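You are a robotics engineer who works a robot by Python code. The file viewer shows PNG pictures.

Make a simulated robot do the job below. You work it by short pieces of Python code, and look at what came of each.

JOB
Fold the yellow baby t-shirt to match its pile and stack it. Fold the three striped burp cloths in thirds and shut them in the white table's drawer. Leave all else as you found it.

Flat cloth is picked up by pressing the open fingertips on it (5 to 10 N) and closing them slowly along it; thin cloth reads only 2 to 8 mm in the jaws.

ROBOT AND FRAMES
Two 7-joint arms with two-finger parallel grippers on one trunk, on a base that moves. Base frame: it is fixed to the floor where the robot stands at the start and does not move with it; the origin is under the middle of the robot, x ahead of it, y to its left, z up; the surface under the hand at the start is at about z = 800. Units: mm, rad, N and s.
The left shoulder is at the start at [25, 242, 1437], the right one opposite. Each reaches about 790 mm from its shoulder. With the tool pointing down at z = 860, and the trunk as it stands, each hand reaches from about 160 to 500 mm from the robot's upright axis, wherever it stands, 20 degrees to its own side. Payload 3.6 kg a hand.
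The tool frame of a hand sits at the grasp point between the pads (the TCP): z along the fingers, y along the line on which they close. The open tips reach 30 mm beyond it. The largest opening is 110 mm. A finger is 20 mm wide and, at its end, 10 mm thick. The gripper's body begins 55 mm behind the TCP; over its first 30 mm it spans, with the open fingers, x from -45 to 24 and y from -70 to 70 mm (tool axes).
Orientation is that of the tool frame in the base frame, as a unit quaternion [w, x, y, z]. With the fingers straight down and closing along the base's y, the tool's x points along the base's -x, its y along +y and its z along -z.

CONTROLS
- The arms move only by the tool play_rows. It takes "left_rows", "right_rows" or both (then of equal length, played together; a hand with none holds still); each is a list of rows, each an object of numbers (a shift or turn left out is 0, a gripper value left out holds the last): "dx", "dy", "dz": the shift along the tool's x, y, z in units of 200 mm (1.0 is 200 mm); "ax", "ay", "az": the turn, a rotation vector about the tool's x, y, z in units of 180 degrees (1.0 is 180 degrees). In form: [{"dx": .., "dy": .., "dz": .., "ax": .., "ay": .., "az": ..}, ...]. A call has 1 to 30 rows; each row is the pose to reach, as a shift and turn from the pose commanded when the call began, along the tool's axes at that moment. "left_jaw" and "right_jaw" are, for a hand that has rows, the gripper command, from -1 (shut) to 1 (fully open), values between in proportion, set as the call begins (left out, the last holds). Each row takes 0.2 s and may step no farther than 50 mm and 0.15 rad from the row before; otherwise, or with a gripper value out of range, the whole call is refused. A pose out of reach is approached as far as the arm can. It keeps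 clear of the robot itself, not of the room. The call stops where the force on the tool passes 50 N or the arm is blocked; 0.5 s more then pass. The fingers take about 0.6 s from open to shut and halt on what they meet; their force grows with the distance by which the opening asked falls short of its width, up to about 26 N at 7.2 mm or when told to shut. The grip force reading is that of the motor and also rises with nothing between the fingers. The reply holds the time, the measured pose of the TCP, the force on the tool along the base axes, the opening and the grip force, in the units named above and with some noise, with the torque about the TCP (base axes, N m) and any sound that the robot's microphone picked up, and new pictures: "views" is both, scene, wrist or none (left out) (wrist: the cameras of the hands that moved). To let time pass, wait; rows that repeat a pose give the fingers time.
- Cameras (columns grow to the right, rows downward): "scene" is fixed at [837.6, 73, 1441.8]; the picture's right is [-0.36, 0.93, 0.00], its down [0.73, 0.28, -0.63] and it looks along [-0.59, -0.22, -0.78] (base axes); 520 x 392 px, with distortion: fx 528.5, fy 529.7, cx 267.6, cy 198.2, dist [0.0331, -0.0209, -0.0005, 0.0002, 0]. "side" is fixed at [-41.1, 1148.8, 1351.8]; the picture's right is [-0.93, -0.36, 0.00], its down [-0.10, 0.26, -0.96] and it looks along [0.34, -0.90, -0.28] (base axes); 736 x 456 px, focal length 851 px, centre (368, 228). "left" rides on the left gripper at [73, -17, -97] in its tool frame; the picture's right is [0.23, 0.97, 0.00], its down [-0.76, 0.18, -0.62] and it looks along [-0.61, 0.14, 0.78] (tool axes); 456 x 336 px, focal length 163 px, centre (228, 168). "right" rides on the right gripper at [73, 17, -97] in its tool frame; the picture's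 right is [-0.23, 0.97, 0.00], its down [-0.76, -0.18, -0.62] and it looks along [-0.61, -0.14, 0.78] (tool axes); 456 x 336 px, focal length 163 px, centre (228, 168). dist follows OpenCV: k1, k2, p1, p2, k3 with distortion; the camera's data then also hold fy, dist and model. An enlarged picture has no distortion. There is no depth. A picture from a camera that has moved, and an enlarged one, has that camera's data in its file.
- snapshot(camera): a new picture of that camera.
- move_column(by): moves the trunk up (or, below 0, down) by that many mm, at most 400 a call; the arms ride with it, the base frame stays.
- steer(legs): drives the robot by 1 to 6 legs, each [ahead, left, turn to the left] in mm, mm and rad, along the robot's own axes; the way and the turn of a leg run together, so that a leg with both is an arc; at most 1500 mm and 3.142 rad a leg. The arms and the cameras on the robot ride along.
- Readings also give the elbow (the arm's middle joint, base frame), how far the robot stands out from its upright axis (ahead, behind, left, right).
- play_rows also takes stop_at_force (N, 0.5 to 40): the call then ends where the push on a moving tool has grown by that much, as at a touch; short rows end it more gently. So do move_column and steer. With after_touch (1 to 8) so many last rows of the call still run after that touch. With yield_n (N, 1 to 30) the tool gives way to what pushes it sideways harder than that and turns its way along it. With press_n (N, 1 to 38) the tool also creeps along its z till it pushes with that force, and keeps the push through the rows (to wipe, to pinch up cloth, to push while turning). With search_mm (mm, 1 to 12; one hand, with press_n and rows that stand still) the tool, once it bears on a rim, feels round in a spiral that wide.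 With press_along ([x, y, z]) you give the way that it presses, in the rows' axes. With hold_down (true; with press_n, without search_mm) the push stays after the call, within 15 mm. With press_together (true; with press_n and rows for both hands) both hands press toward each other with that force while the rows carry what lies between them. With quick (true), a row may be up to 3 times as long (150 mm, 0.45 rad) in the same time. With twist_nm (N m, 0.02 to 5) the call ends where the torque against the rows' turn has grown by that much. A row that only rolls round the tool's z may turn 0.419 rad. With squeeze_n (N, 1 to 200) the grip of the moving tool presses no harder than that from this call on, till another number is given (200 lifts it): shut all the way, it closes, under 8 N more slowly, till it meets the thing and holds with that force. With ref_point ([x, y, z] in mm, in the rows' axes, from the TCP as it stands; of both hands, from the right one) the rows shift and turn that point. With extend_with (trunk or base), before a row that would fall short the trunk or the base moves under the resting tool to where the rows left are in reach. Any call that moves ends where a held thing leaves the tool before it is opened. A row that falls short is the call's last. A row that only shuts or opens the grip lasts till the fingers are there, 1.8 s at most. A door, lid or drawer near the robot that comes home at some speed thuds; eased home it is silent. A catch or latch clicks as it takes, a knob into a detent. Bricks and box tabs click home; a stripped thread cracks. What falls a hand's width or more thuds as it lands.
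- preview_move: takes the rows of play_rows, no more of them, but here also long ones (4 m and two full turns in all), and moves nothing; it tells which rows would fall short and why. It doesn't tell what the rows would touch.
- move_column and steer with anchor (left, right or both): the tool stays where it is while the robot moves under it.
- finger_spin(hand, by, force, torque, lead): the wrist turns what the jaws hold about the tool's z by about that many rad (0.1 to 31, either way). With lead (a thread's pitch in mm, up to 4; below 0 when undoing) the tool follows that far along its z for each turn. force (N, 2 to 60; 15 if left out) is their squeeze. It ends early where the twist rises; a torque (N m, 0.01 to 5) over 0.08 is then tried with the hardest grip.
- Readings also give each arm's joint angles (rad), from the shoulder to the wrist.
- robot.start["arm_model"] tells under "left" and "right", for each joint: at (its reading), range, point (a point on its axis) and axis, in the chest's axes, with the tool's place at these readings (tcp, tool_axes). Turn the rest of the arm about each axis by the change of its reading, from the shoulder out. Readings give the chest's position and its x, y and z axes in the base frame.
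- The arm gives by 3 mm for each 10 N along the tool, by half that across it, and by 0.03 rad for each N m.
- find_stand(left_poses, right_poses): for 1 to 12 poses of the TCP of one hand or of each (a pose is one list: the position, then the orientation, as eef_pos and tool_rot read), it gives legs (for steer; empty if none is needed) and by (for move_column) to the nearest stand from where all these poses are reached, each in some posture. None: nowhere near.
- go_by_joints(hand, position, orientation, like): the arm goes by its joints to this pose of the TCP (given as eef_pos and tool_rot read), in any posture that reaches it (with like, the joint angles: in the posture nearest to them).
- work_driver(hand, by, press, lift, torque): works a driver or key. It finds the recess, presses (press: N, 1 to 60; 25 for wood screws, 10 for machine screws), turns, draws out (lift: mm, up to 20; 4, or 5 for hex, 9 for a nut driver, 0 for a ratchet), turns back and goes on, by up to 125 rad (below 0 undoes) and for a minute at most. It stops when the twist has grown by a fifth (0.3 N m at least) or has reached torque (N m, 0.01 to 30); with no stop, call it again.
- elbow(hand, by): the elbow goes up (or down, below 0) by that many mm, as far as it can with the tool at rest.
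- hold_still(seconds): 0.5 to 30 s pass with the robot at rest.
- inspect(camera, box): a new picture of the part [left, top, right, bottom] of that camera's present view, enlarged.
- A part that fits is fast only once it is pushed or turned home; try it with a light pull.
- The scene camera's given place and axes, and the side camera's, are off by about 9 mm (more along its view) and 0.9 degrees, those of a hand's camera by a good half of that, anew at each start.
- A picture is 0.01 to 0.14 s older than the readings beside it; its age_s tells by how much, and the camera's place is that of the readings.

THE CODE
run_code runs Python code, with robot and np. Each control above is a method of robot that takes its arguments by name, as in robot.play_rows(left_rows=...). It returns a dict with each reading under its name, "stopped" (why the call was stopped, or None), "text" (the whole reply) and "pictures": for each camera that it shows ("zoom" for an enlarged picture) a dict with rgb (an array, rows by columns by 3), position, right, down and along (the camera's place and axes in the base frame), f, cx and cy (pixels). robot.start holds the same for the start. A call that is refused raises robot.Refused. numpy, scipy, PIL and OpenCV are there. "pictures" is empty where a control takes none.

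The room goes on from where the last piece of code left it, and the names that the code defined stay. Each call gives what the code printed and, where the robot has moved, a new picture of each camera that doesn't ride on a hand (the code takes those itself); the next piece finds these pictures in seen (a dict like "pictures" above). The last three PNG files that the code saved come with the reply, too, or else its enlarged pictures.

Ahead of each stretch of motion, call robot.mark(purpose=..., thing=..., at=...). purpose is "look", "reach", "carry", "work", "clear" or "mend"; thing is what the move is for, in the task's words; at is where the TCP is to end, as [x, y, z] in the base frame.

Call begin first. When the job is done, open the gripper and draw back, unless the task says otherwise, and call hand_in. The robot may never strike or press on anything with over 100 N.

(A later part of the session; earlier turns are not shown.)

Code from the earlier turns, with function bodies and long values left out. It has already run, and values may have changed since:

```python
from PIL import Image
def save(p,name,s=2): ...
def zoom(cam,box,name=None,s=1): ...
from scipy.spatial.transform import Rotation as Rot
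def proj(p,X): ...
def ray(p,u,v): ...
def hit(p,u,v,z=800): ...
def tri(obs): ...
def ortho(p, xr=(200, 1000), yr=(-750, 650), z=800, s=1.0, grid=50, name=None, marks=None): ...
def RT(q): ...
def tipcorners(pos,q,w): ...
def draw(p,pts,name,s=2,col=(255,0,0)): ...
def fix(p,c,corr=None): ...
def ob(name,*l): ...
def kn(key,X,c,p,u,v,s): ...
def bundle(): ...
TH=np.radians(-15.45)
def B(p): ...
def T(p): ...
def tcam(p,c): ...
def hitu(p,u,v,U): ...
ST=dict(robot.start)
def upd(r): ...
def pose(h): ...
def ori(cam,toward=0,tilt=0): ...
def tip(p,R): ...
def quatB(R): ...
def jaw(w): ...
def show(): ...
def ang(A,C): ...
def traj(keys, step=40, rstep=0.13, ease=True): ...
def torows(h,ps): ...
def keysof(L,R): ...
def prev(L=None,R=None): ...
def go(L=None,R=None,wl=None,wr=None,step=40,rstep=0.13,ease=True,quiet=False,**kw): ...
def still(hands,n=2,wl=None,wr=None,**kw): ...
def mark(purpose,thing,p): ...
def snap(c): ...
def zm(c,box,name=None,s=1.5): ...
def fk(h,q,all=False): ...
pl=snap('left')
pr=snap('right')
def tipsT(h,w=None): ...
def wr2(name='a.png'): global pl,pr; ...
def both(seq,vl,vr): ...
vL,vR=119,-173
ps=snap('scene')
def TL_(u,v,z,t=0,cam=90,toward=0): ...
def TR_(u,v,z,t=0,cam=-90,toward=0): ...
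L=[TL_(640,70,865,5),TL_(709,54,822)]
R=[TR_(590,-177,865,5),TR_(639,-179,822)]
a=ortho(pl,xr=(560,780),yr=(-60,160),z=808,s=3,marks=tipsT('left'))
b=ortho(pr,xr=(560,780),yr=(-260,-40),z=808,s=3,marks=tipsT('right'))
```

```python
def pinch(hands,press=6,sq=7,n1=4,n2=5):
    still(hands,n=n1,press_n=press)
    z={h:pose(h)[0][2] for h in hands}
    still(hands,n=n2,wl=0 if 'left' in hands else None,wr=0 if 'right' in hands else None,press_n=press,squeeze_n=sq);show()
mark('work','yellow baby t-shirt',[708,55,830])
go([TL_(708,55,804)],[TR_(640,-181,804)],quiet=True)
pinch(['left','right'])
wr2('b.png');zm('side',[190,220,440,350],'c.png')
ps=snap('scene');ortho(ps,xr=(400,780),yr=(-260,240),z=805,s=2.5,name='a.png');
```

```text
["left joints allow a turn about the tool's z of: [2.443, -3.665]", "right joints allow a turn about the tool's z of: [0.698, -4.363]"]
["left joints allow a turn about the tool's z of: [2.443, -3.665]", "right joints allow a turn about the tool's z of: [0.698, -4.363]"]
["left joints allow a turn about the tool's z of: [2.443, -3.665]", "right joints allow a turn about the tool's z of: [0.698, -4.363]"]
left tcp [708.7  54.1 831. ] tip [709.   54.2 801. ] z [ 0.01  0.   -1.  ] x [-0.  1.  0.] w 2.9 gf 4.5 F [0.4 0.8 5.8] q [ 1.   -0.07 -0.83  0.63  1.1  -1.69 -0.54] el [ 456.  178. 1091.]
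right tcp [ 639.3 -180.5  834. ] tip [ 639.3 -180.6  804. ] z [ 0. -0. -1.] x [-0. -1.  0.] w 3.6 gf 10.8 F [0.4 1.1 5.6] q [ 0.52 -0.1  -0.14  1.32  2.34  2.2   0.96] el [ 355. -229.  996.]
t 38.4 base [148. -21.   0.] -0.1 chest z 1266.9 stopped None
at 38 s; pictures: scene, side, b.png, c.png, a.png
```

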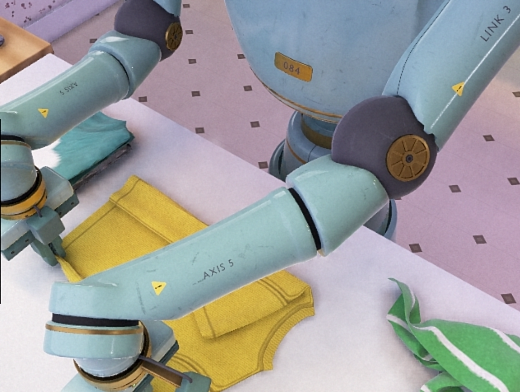

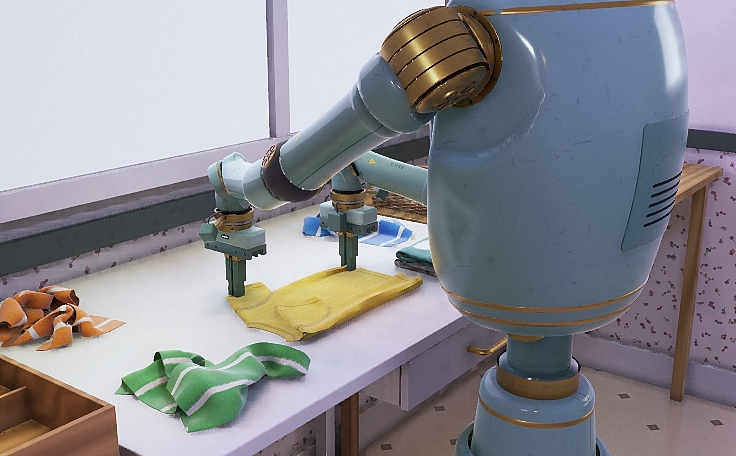

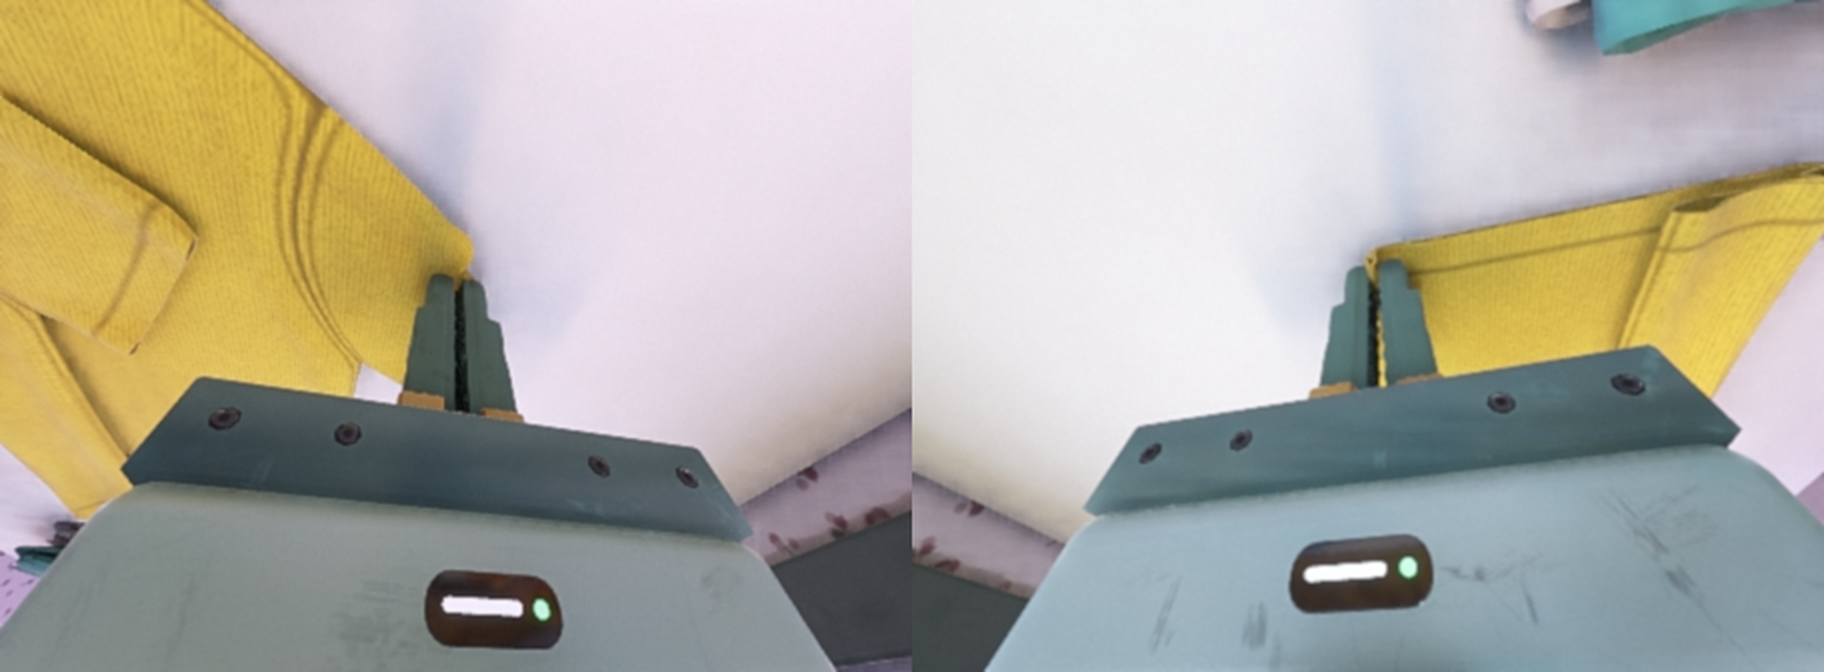

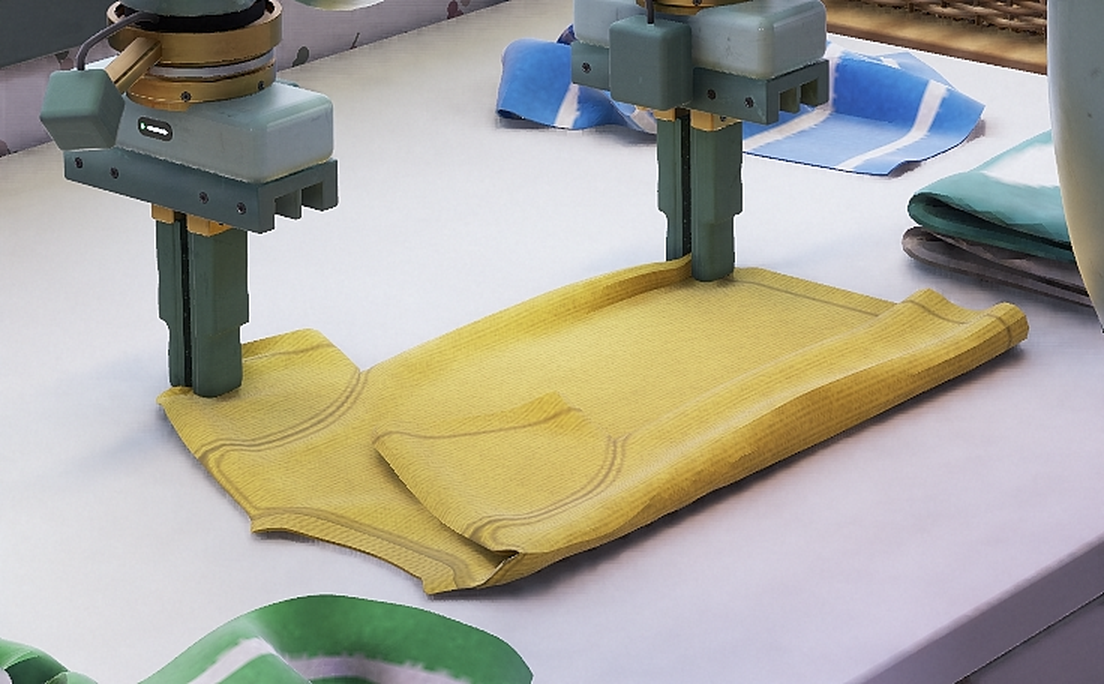

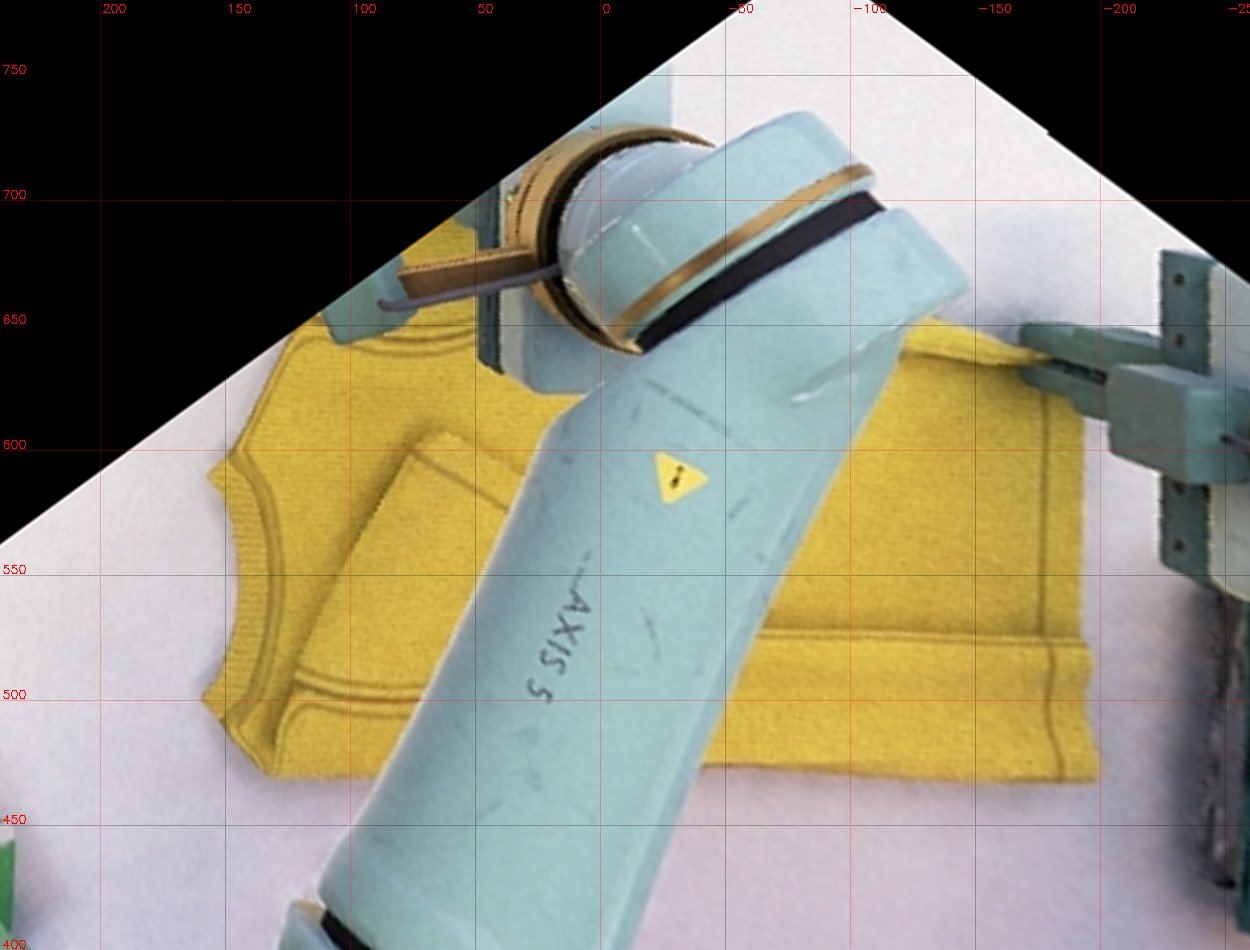

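```python
mark('work','yellow baby t-shirt',[525,55,846])
L=[TL_(706,55,815,2),TL_(684,55,858,8),TL_(628,55,887,16)]
R=[TR_(639,-181,806,2),TR_(635,-181,815,8),TR_(623,-181,824,16)]
go(L,R,wl=0,wr=0,step=18,squeeze_n=200)
wr2('b.png');zm('side',[190,200,440,350],'c.png');
```

```text
["left joints allow a turn about the tool's z of: [3.142, -2.094]", "right joints allow a turn about the tool's z of: [0.0, -4.538]"]
left tcp [619.2  55.6 914.1] tip [627.4  55.5 885.2] z [ 0.27 -0.   -0.96] x [-0.01  1.   -0.01] w 2.5 gf 4.0 F [ 0.4 -0.2  0. ] q [ 0.67  0.22 -0.83  1.72  1.15 -2.18  0.07] el [ 386.  267. 1018.]
right tcp [ 614.2 -181.   851.8] tip [ 622.5 -181.2  823. ] z [ 0.28 -0.01 -0.96] x [-0. -1.  0.] w 3.6 gf 9.4 F [-0.1  0.2  0. ] q [ 0.27 -0.13 -0.14  1.71  2.34  2.    1.03] el [ 282. -218.  967.]
t 40.7 base [148. -21.   0.] -0.1 chest z 1267.0 stopped None
at 41 s; pictures: scene, side, b.png, c.png
```

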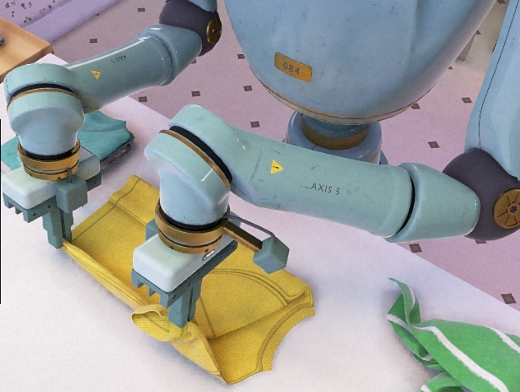

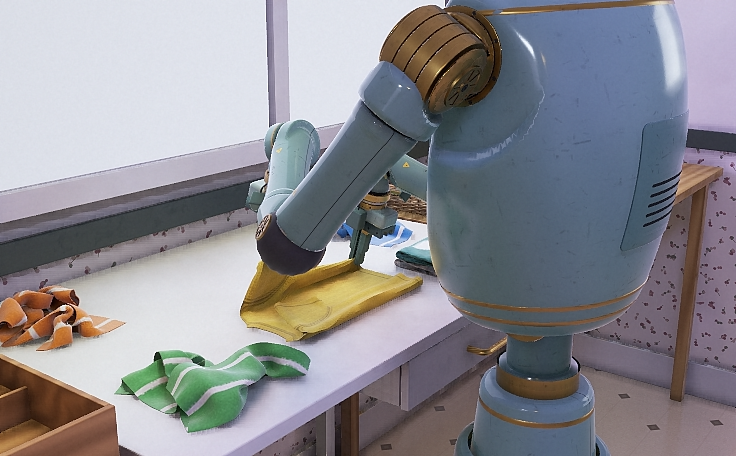

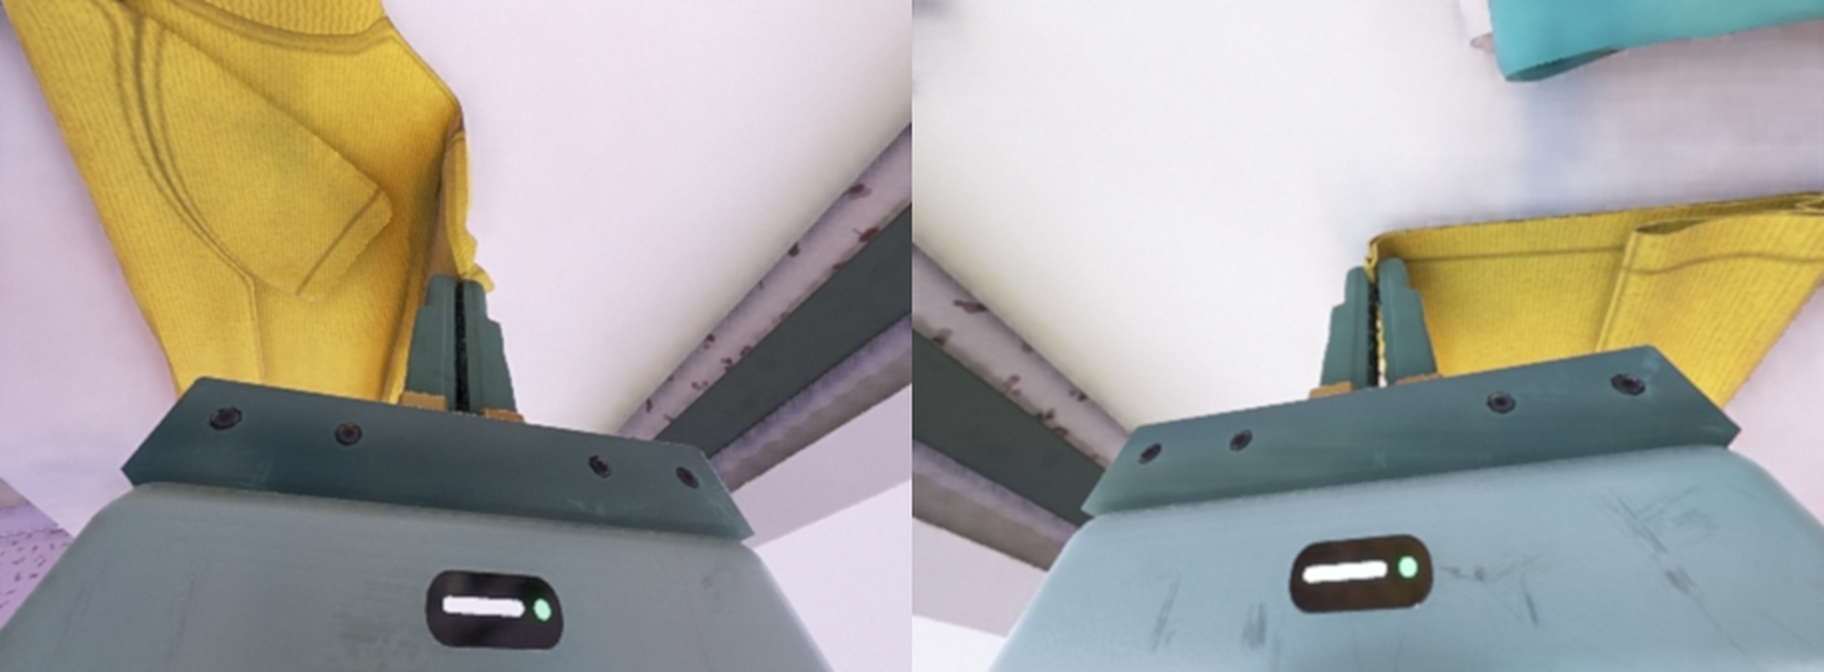

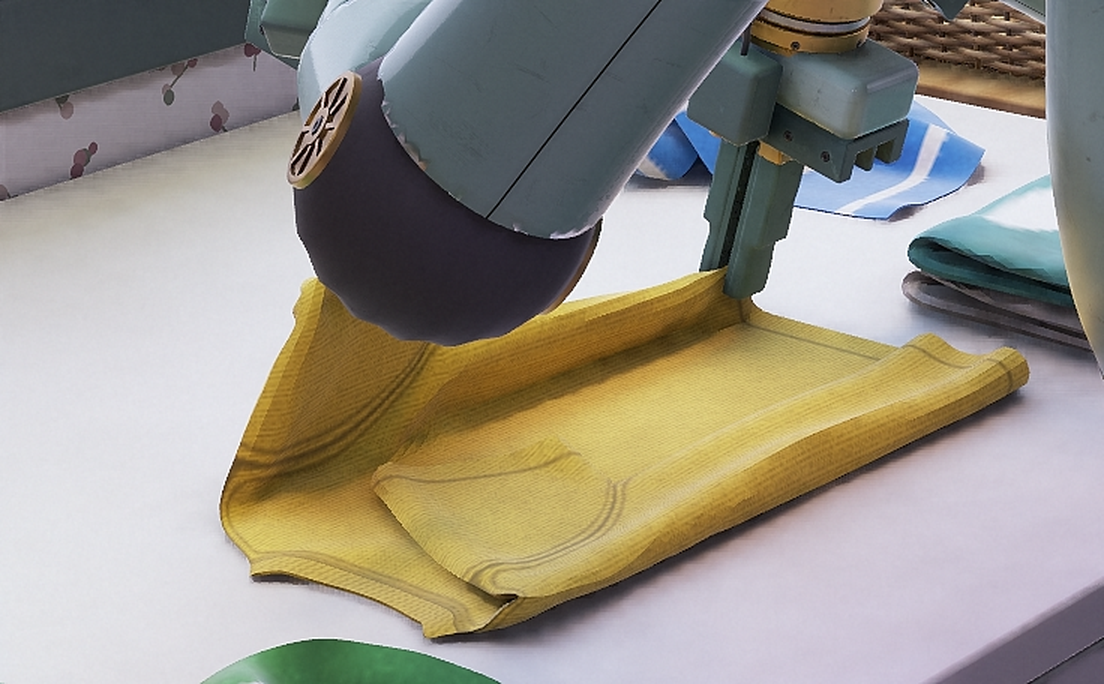

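```python
L=[TL_(572,55,868,24),TL_(541,55,822,30)]
R=[TR_(611,-181,821,24),TR_(605,-181,814,30)]
go(L,R,step=16)
wr2('b.png');zm('side',[190,200,440,350],'c.png');
ps=snap('scene');ortho(ps,xr=(400,780),yr=(-260,240),z=810,s=2.5,name='a.png');
```

```text
["left joints allow a turn about the tool's z of: [4.189, -2.094]", "right joints allow a turn about the tool's z of: [0.0, -5.061]"]
left tcp [526.3  54.7 846.9] tip [541.4  54.6 821. ] z [ 0.5  -0.   -0.86] x [ 0.  1. -0.] w 2.5 gf 3.8 F [ 0.2 -0.1  0.3] q [ 0.42  0.4  -1.11  1.97  0.58 -1.85  0.16] el [308. 316. 988.]
right tcp [ 590.1 -180.8  842.1] tip [ 605.  -180.7  816.1] z [ 0.5   0.01 -0.87] x [-0.   -1.   -0.01] w 3.6 gf 10.3 F [-0.6  0.8 -0.2] q [ 0.05 -0.05 -0.22  1.88  2.51  1.6   1.29] el [ 216. -239.  953.]
t 43.1 base [148. -21.   0.] -0.1 chest z 1266.9 stopped None
at 43 s; pictures: scene, side, b.png, c.png, a.png
```

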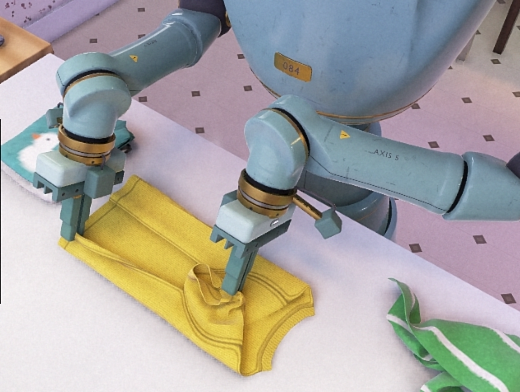

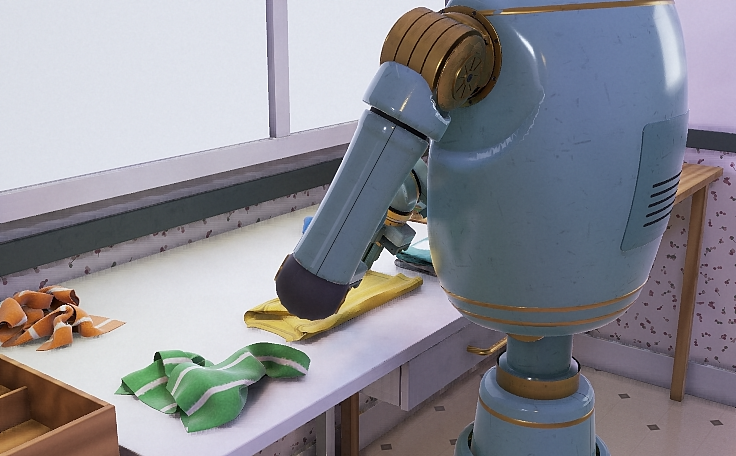

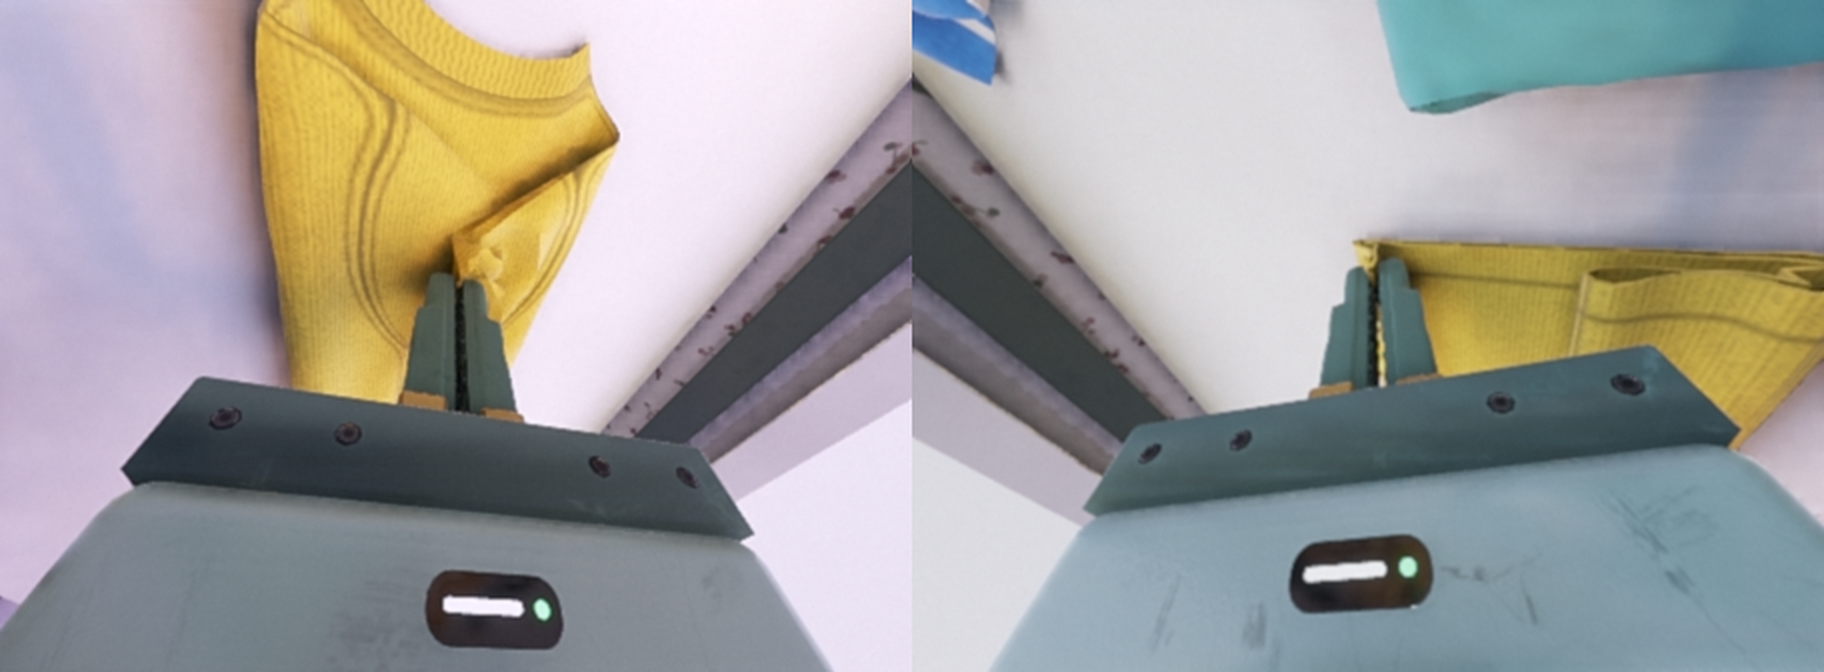

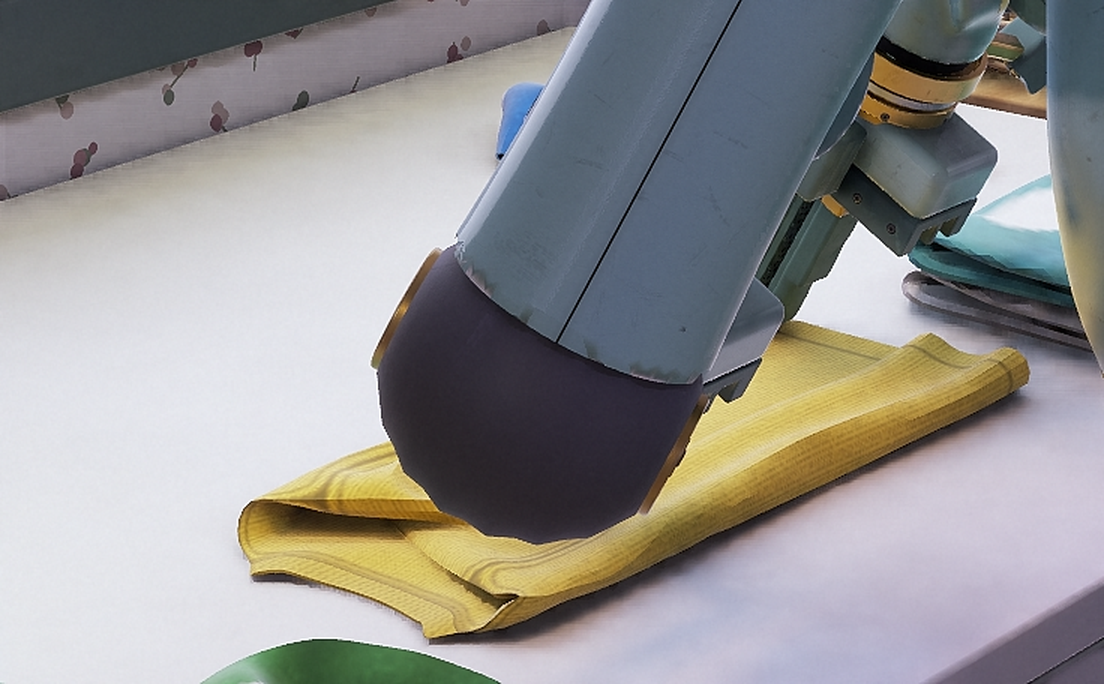

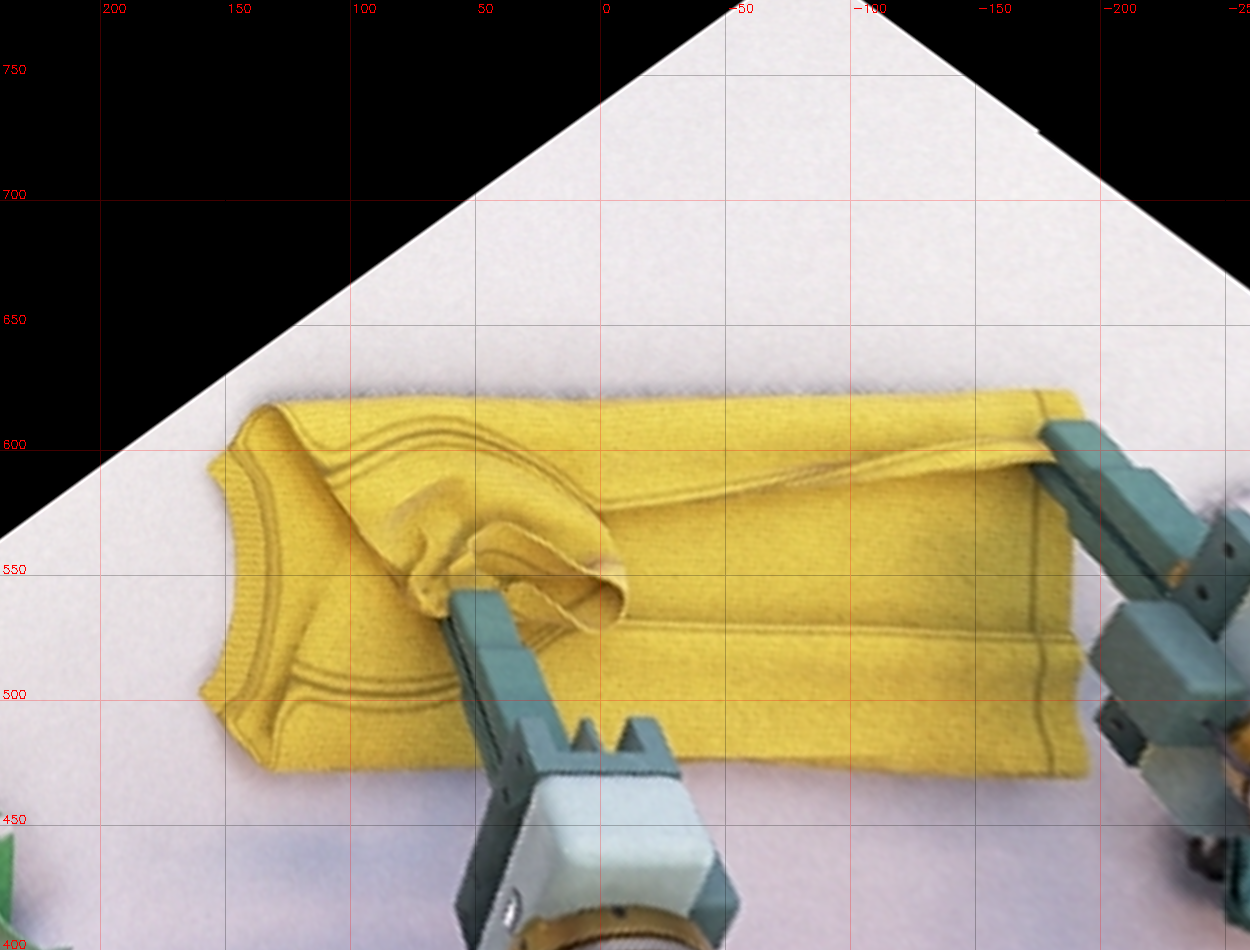

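```python
mark('clear','yellow baby t-shirt',[490,58,900])
go([TL_(537,55,824,30),TL_(528,55,826,30)],[TR_(601,-181,817,30),TR_(594,-181,819,30)],wl=24,wr=24,step=4,quiet=True)
go([TL_(505,57,832,28),TL_(490,62,880,15)],[TR_(572,-181,822,28),TR_(560,-183,870,15)],step=18)
wr2('b.png');zm('scene',[30,160,340,392],'c.png',2.2)
ps=snap('scene');ortho(ps,xr=(400,700),yr=(-260,240),z=812,s=2.5,name='a.png');
```

```text
["left joints allow a turn about the tool's z of: [4.363, -2.094]", "right joints allow a turn about the tool's z of: [0.0, -5.061]"]
["left joints allow a turn about the tool's z of: [3.665, -1.222]", "right joints allow a turn about the tool's z of: [0.524, -4.712]"]
left tcp [482.8  62.3 909.1] tip [490.4  62.2 880.1] z [ 0.26 -0.   -0.97] x [ 0.  1. -0.] w 24.5 gf 0.1 F [ 0.2 -0.1 -0.3] q [ 0.3   0.25 -0.82  2.17  1.18 -2.55  0.35] el [284. 278. 969.]
right tcp [ 552.7 -183.2  900.9] tip [ 560.4 -183.2  871.9] z [ 0.26 -0.   -0.97] x [ 0. -1.  0.] w 23.4 gf 0.0 F [-0.1  0.2 -0.1] q [ 0.2   0.09 -0.34  2.04  2.27  2.4   1.01] el [ 261. -280.  959.]
t 46.4 base [148. -21.   0.] -0.1 chest z 1267.3 stopped None
at 46 s; pictures: scene, side, b.png, c.png, a.png
```

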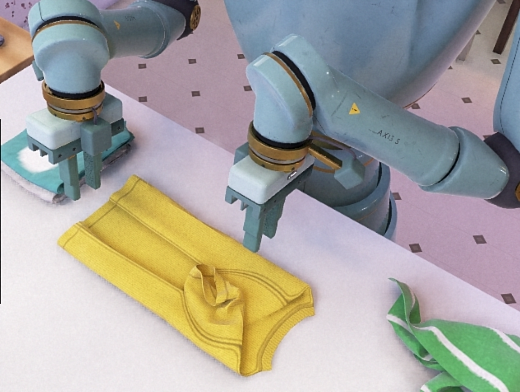

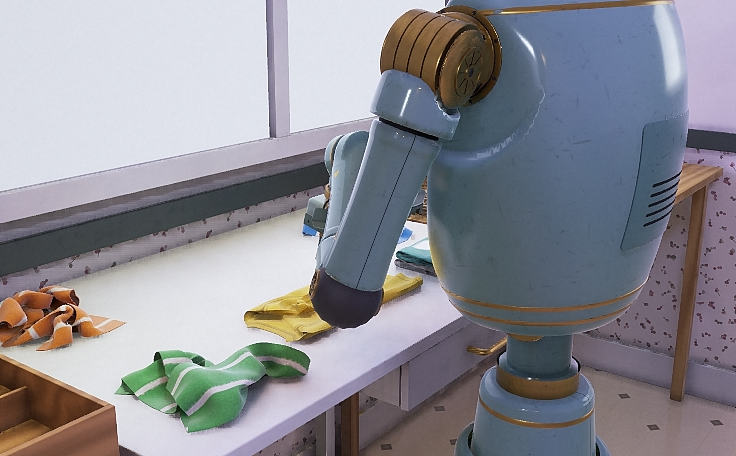

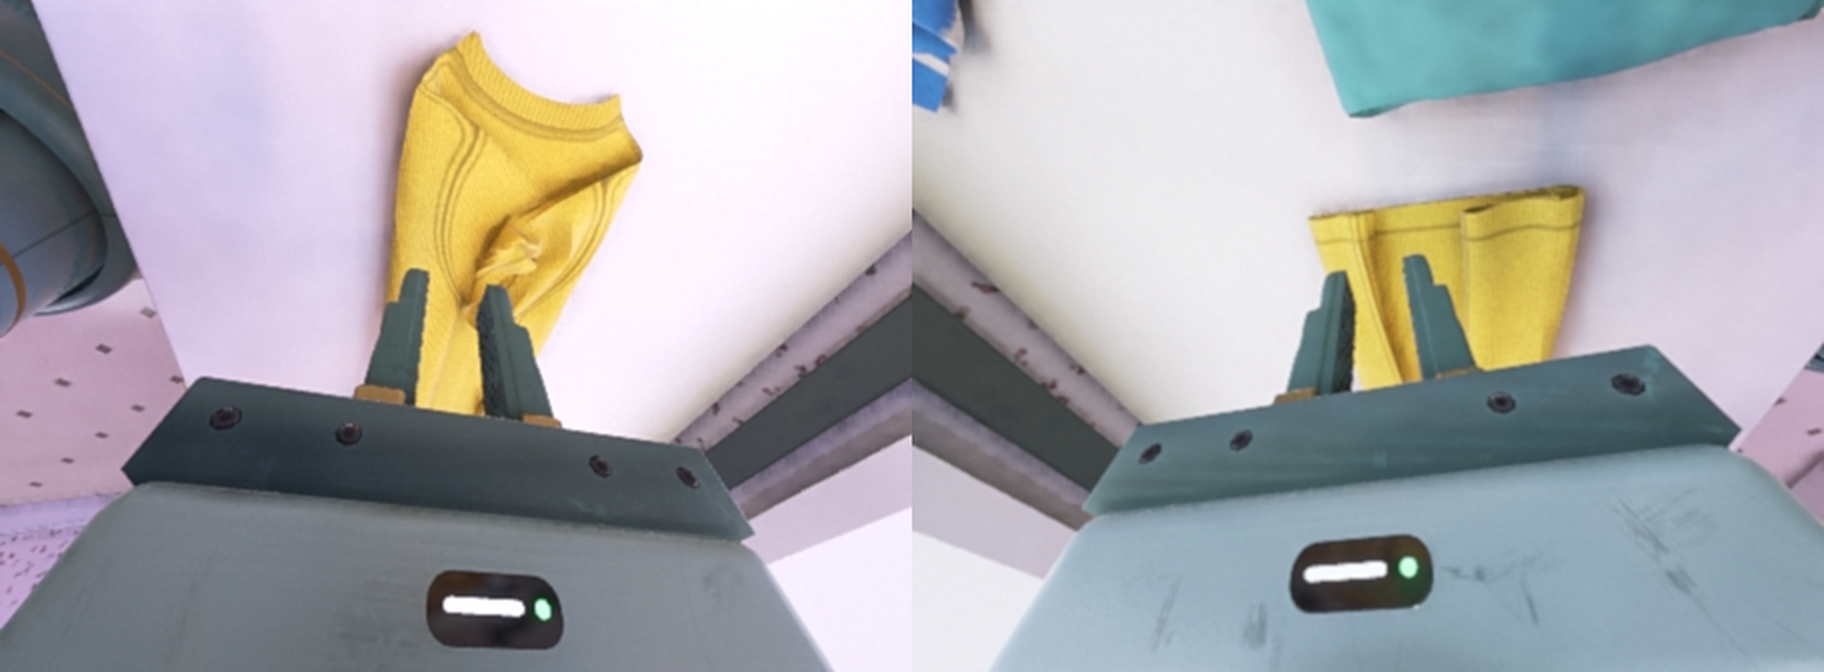

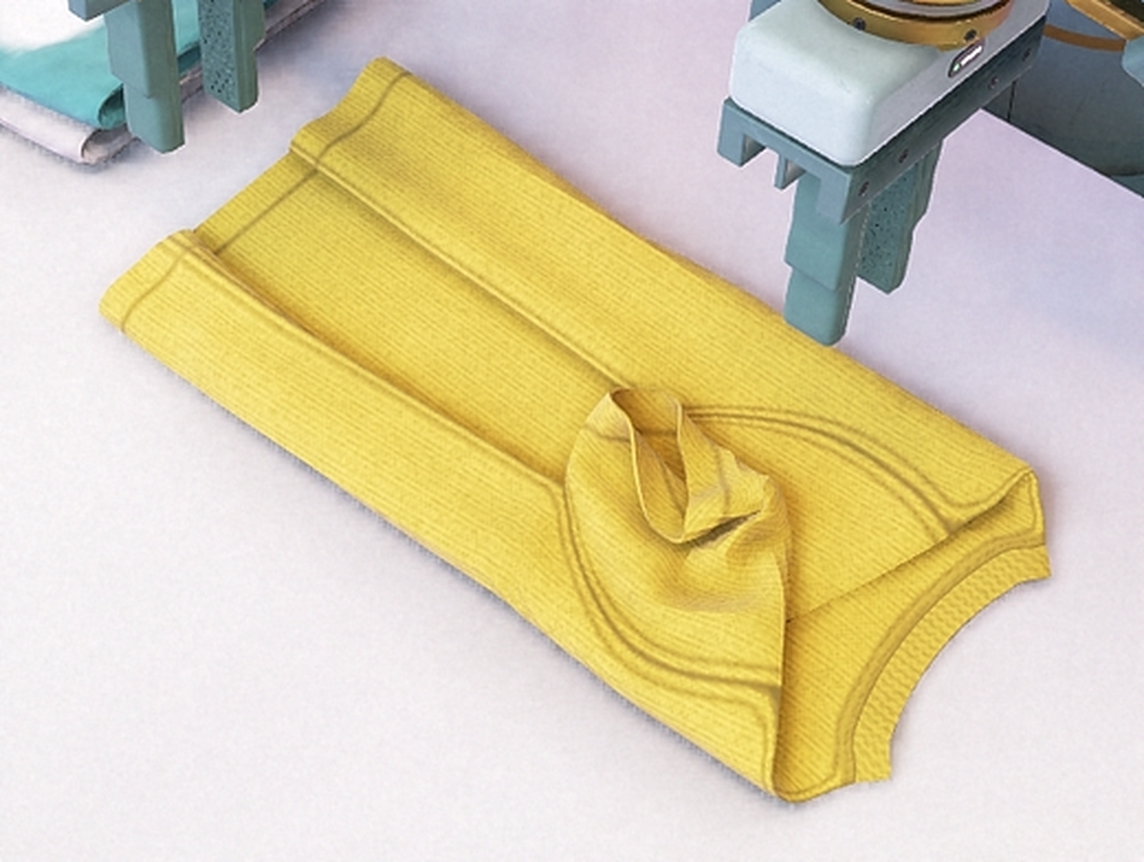

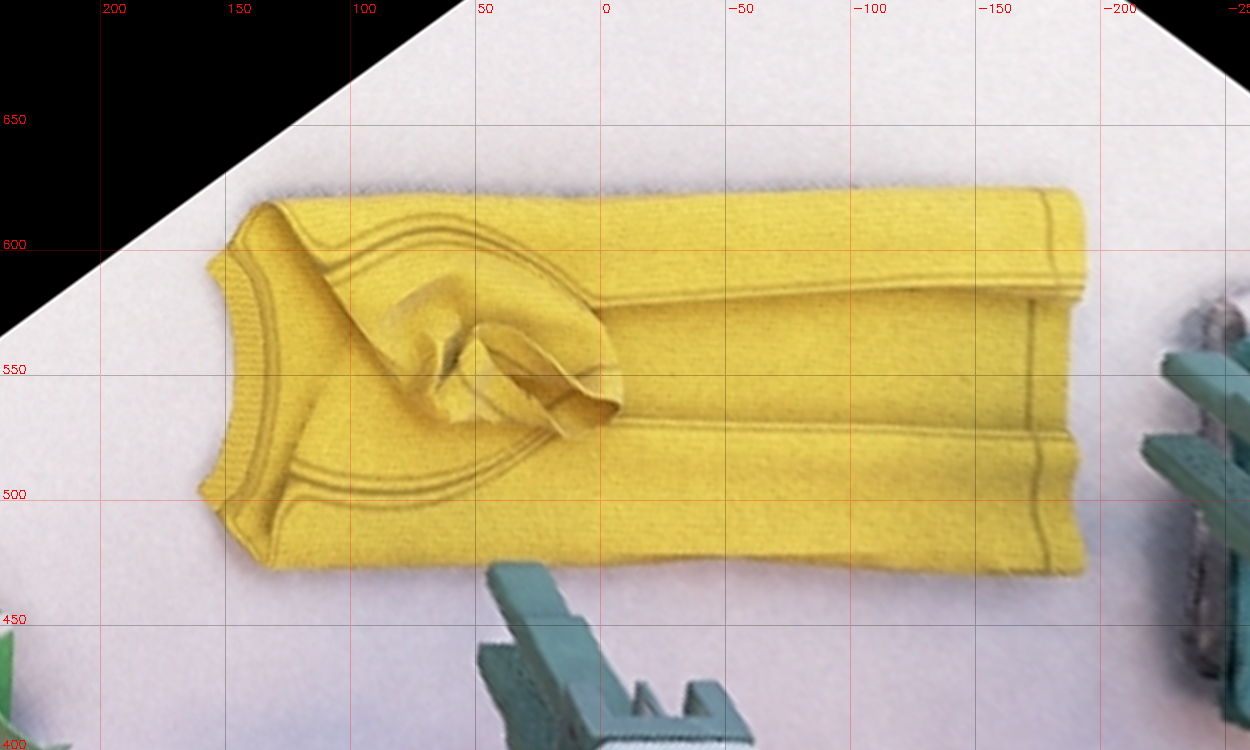

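```python
c1=zm('scene',[170,245,270,330],'a.png',2)
c2=zm('left',[205,85,305,175],'b.png',2)
c3=zm('side',[235,265,335,345],'c.png',1.5)
```

```text
at 46 s; pictures: a.png, b.png, c.png
```

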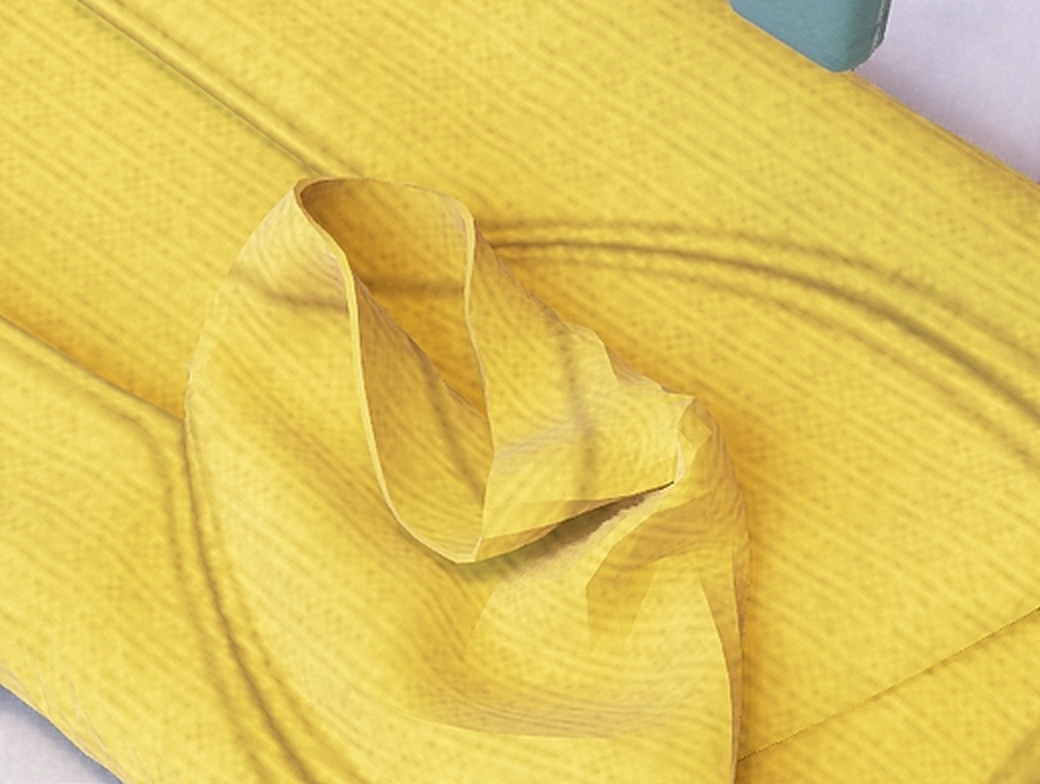

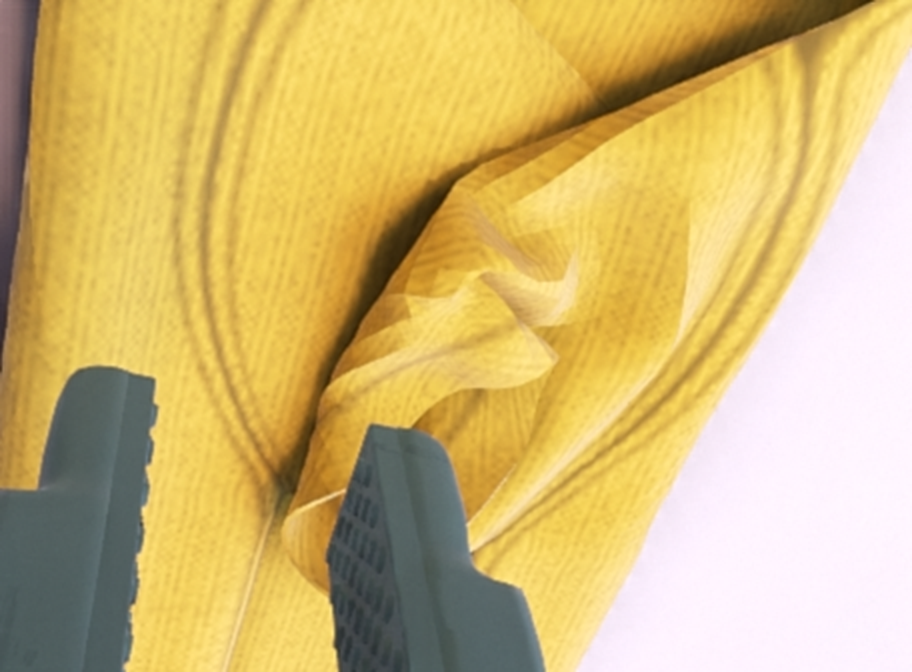

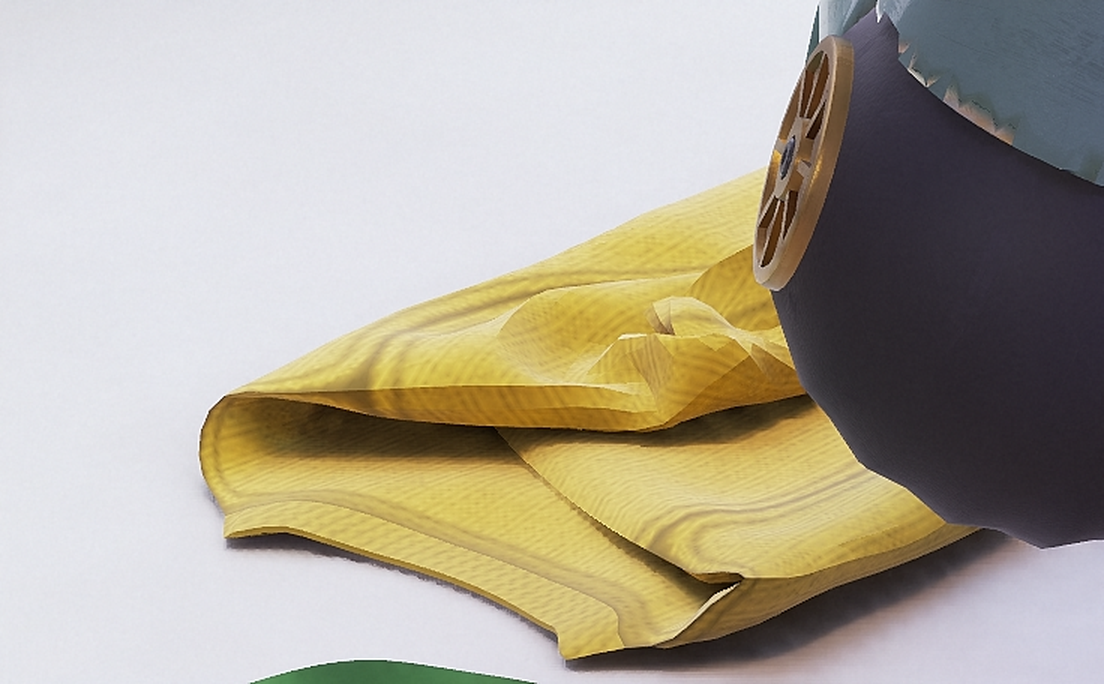

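```python
print('lip tip',tri([(c1,470/2,560/2),(c2,555/2,365/2),(c3,655/1.5,315/1.5)]))
print('crease corner',tri([(c1,745/2,535/2),(c2,455/2,183/2),(c3,660/1.5,428/1.5)]))
print('cuff low end',tri([(c1,470/2,205/2),(c2,288/2,520/2)]))
print('bump',tri([(c1,695/2,398/2),(c2,483/2,273/2)]))
for z_ in(812,818,824):print(z_,hit(c1,430/2,640/2,z_),hit(c3,540/1.5,295/1.5,z_))
```

```text
lip tip (array([571.23,  51.26, 820.03]), [1.9393906952674913, 2.5116922777448494, 0.9707294424109741])
crease corner (array([544.05,  78.38, 811.65]), [0.8067508676250207, 2.5553306305076937, 2.7350757028725203])
cuff low end (array([527.25,  14.68, 820.69]), [2.764600553717317, 2.764600553717355])
bump (array([540.23,  69.75, 835.23]), [1.1195134423087523, 1.1195134423087099])
812 [581.53  53.48 812.  ] [612.98  41.11 812.  ]
818 [583.48  55.78 818.  ] [602.34  52.69 818.  ]
824 [585.43  58.08 824.  ] [591.7   64.26 824.  ]
at 46 s; pictures: none, as the robot has not moved
```

```python
def basepose():
    b=ST['robot x, y, heading'];p=T([b[0],b[1],0]);return p[0],p[1],np.degrees(b[2]-TH)
def Rz(d): return Rot.from_euler('z',d,degrees=True).as_matrix()
def prev_at(bp,L=None,R=None):
    c=basepose();Q=Rz(c[2]-bp[2])
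    f=lambda ks:None if ks is None else [(Q@(np.array(p)-[bp[0],bp[1],0])+[c[0],c[1],0],Q@M) for p,M in ks]
    return prev(f(L),f(R))
def ori2(cam,tu=0,tv=0):
    # fingers lean toward +u by tu degrees and toward +v by tv degrees
    return Rot.from_euler('x',tv,degrees=True).as_matrix()@Rot.from_euler('y',-tu,degrees=True).as_matrix()@ori(cam)
print(ori2(180,20,10)[:,2])
def halfkeys(nearcam,farcam,tn,tf,te):
    seq=[(-179,850,5),(-179,805,5),(-140,890,0),(-30,945,te*0.4),(70,900,te*0.8),(106,835,te)]
    return [tip((488,v,z),ori2(nearcam,tn,t)) for v,z,t in seq],[tip((609,v,z),ori2(farcam,tf,t)) for v,z,t in seq]
for bp in[basepose(),(150,-100,30),(150,-110,42)]:
    N,F=halfkeys(180,0,20,0,-15)
    print(bp);prev_at(bp,N,F)
for bp in[basepose(),(150,80,-35)]:
    N,F=halfkeys(180,0,20,0,-15)
    print('swap',bp);prev_at(bp,F,N)
```

```text
[ 0.34  0.16 -0.93]
(np.float64(147.5942876206694), np.float64(-21.249147318118748), np.float64(-0.07715624804531106))
right hand would fall short: row 6 (row 6: joint 2, 5 at its end (1 is at the shoulder); short by 75.0 mm and 0.07 rad; the last pose is in reach with the trunk moved by -200.0 mm; with extend_with the robot looks for a place from which the rows are in reach)
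(150, -100, 30)
left hand would fall short: row 1, 2, 3 (row 1: the arm would meet the robot's body; short by 40.0 mm and 0.122 rad; another posture of the arm reaches the last pose; with extend_with the robot looks for a place from which the rows are in reach)
(150, -110, 42)
left hand would fall short: row 1, 2, 3 (row 1: the arm would meet the robot's body; short by 79.0 mm and 0.175 rad; another posture of the arm reaches the last pose; with extend_with the robot looks for a place from which the rows are in reach)
swap (np.float64(147.5942876206694), np.float64(-21.249147318118748), np.float64(-0.07715624804531106))
left hand would fall short: row 1, 2, 3 (row 1: joint 2 at its end (1 is at the shoulder); short by 28.0 mm and 0.157 rad; another posture of the arm reaches the last pose; with extend_with the robot looks for a place from which the rows are in reach)
right hand would fall short: row 4, 5, 6 (row 4: the arm would meet the robot's body; short by 59.0 mm and 0.052 rad; no clear posture reaches the last pose from here; it does with the base -100.0 mm ahead and 0.0 to the left and the trunk moved by -150.0; with extend_with the robot looks for a place from which the rows are in reach)
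swap (150, 80, -35)
right hand would fall short: row 5, 6 (row 5: the arm would meet the robot's body; short by 100.0 mm and 0.087 rad; no clear posture reaches the last pose from here; it does with the base 0.0 mm ahead and 200.0 to the left and the trunk moved by 150.0; with extend_with the robot looks for a place from which the rows are in reach)
at 46 s; pictures: scene, side
```

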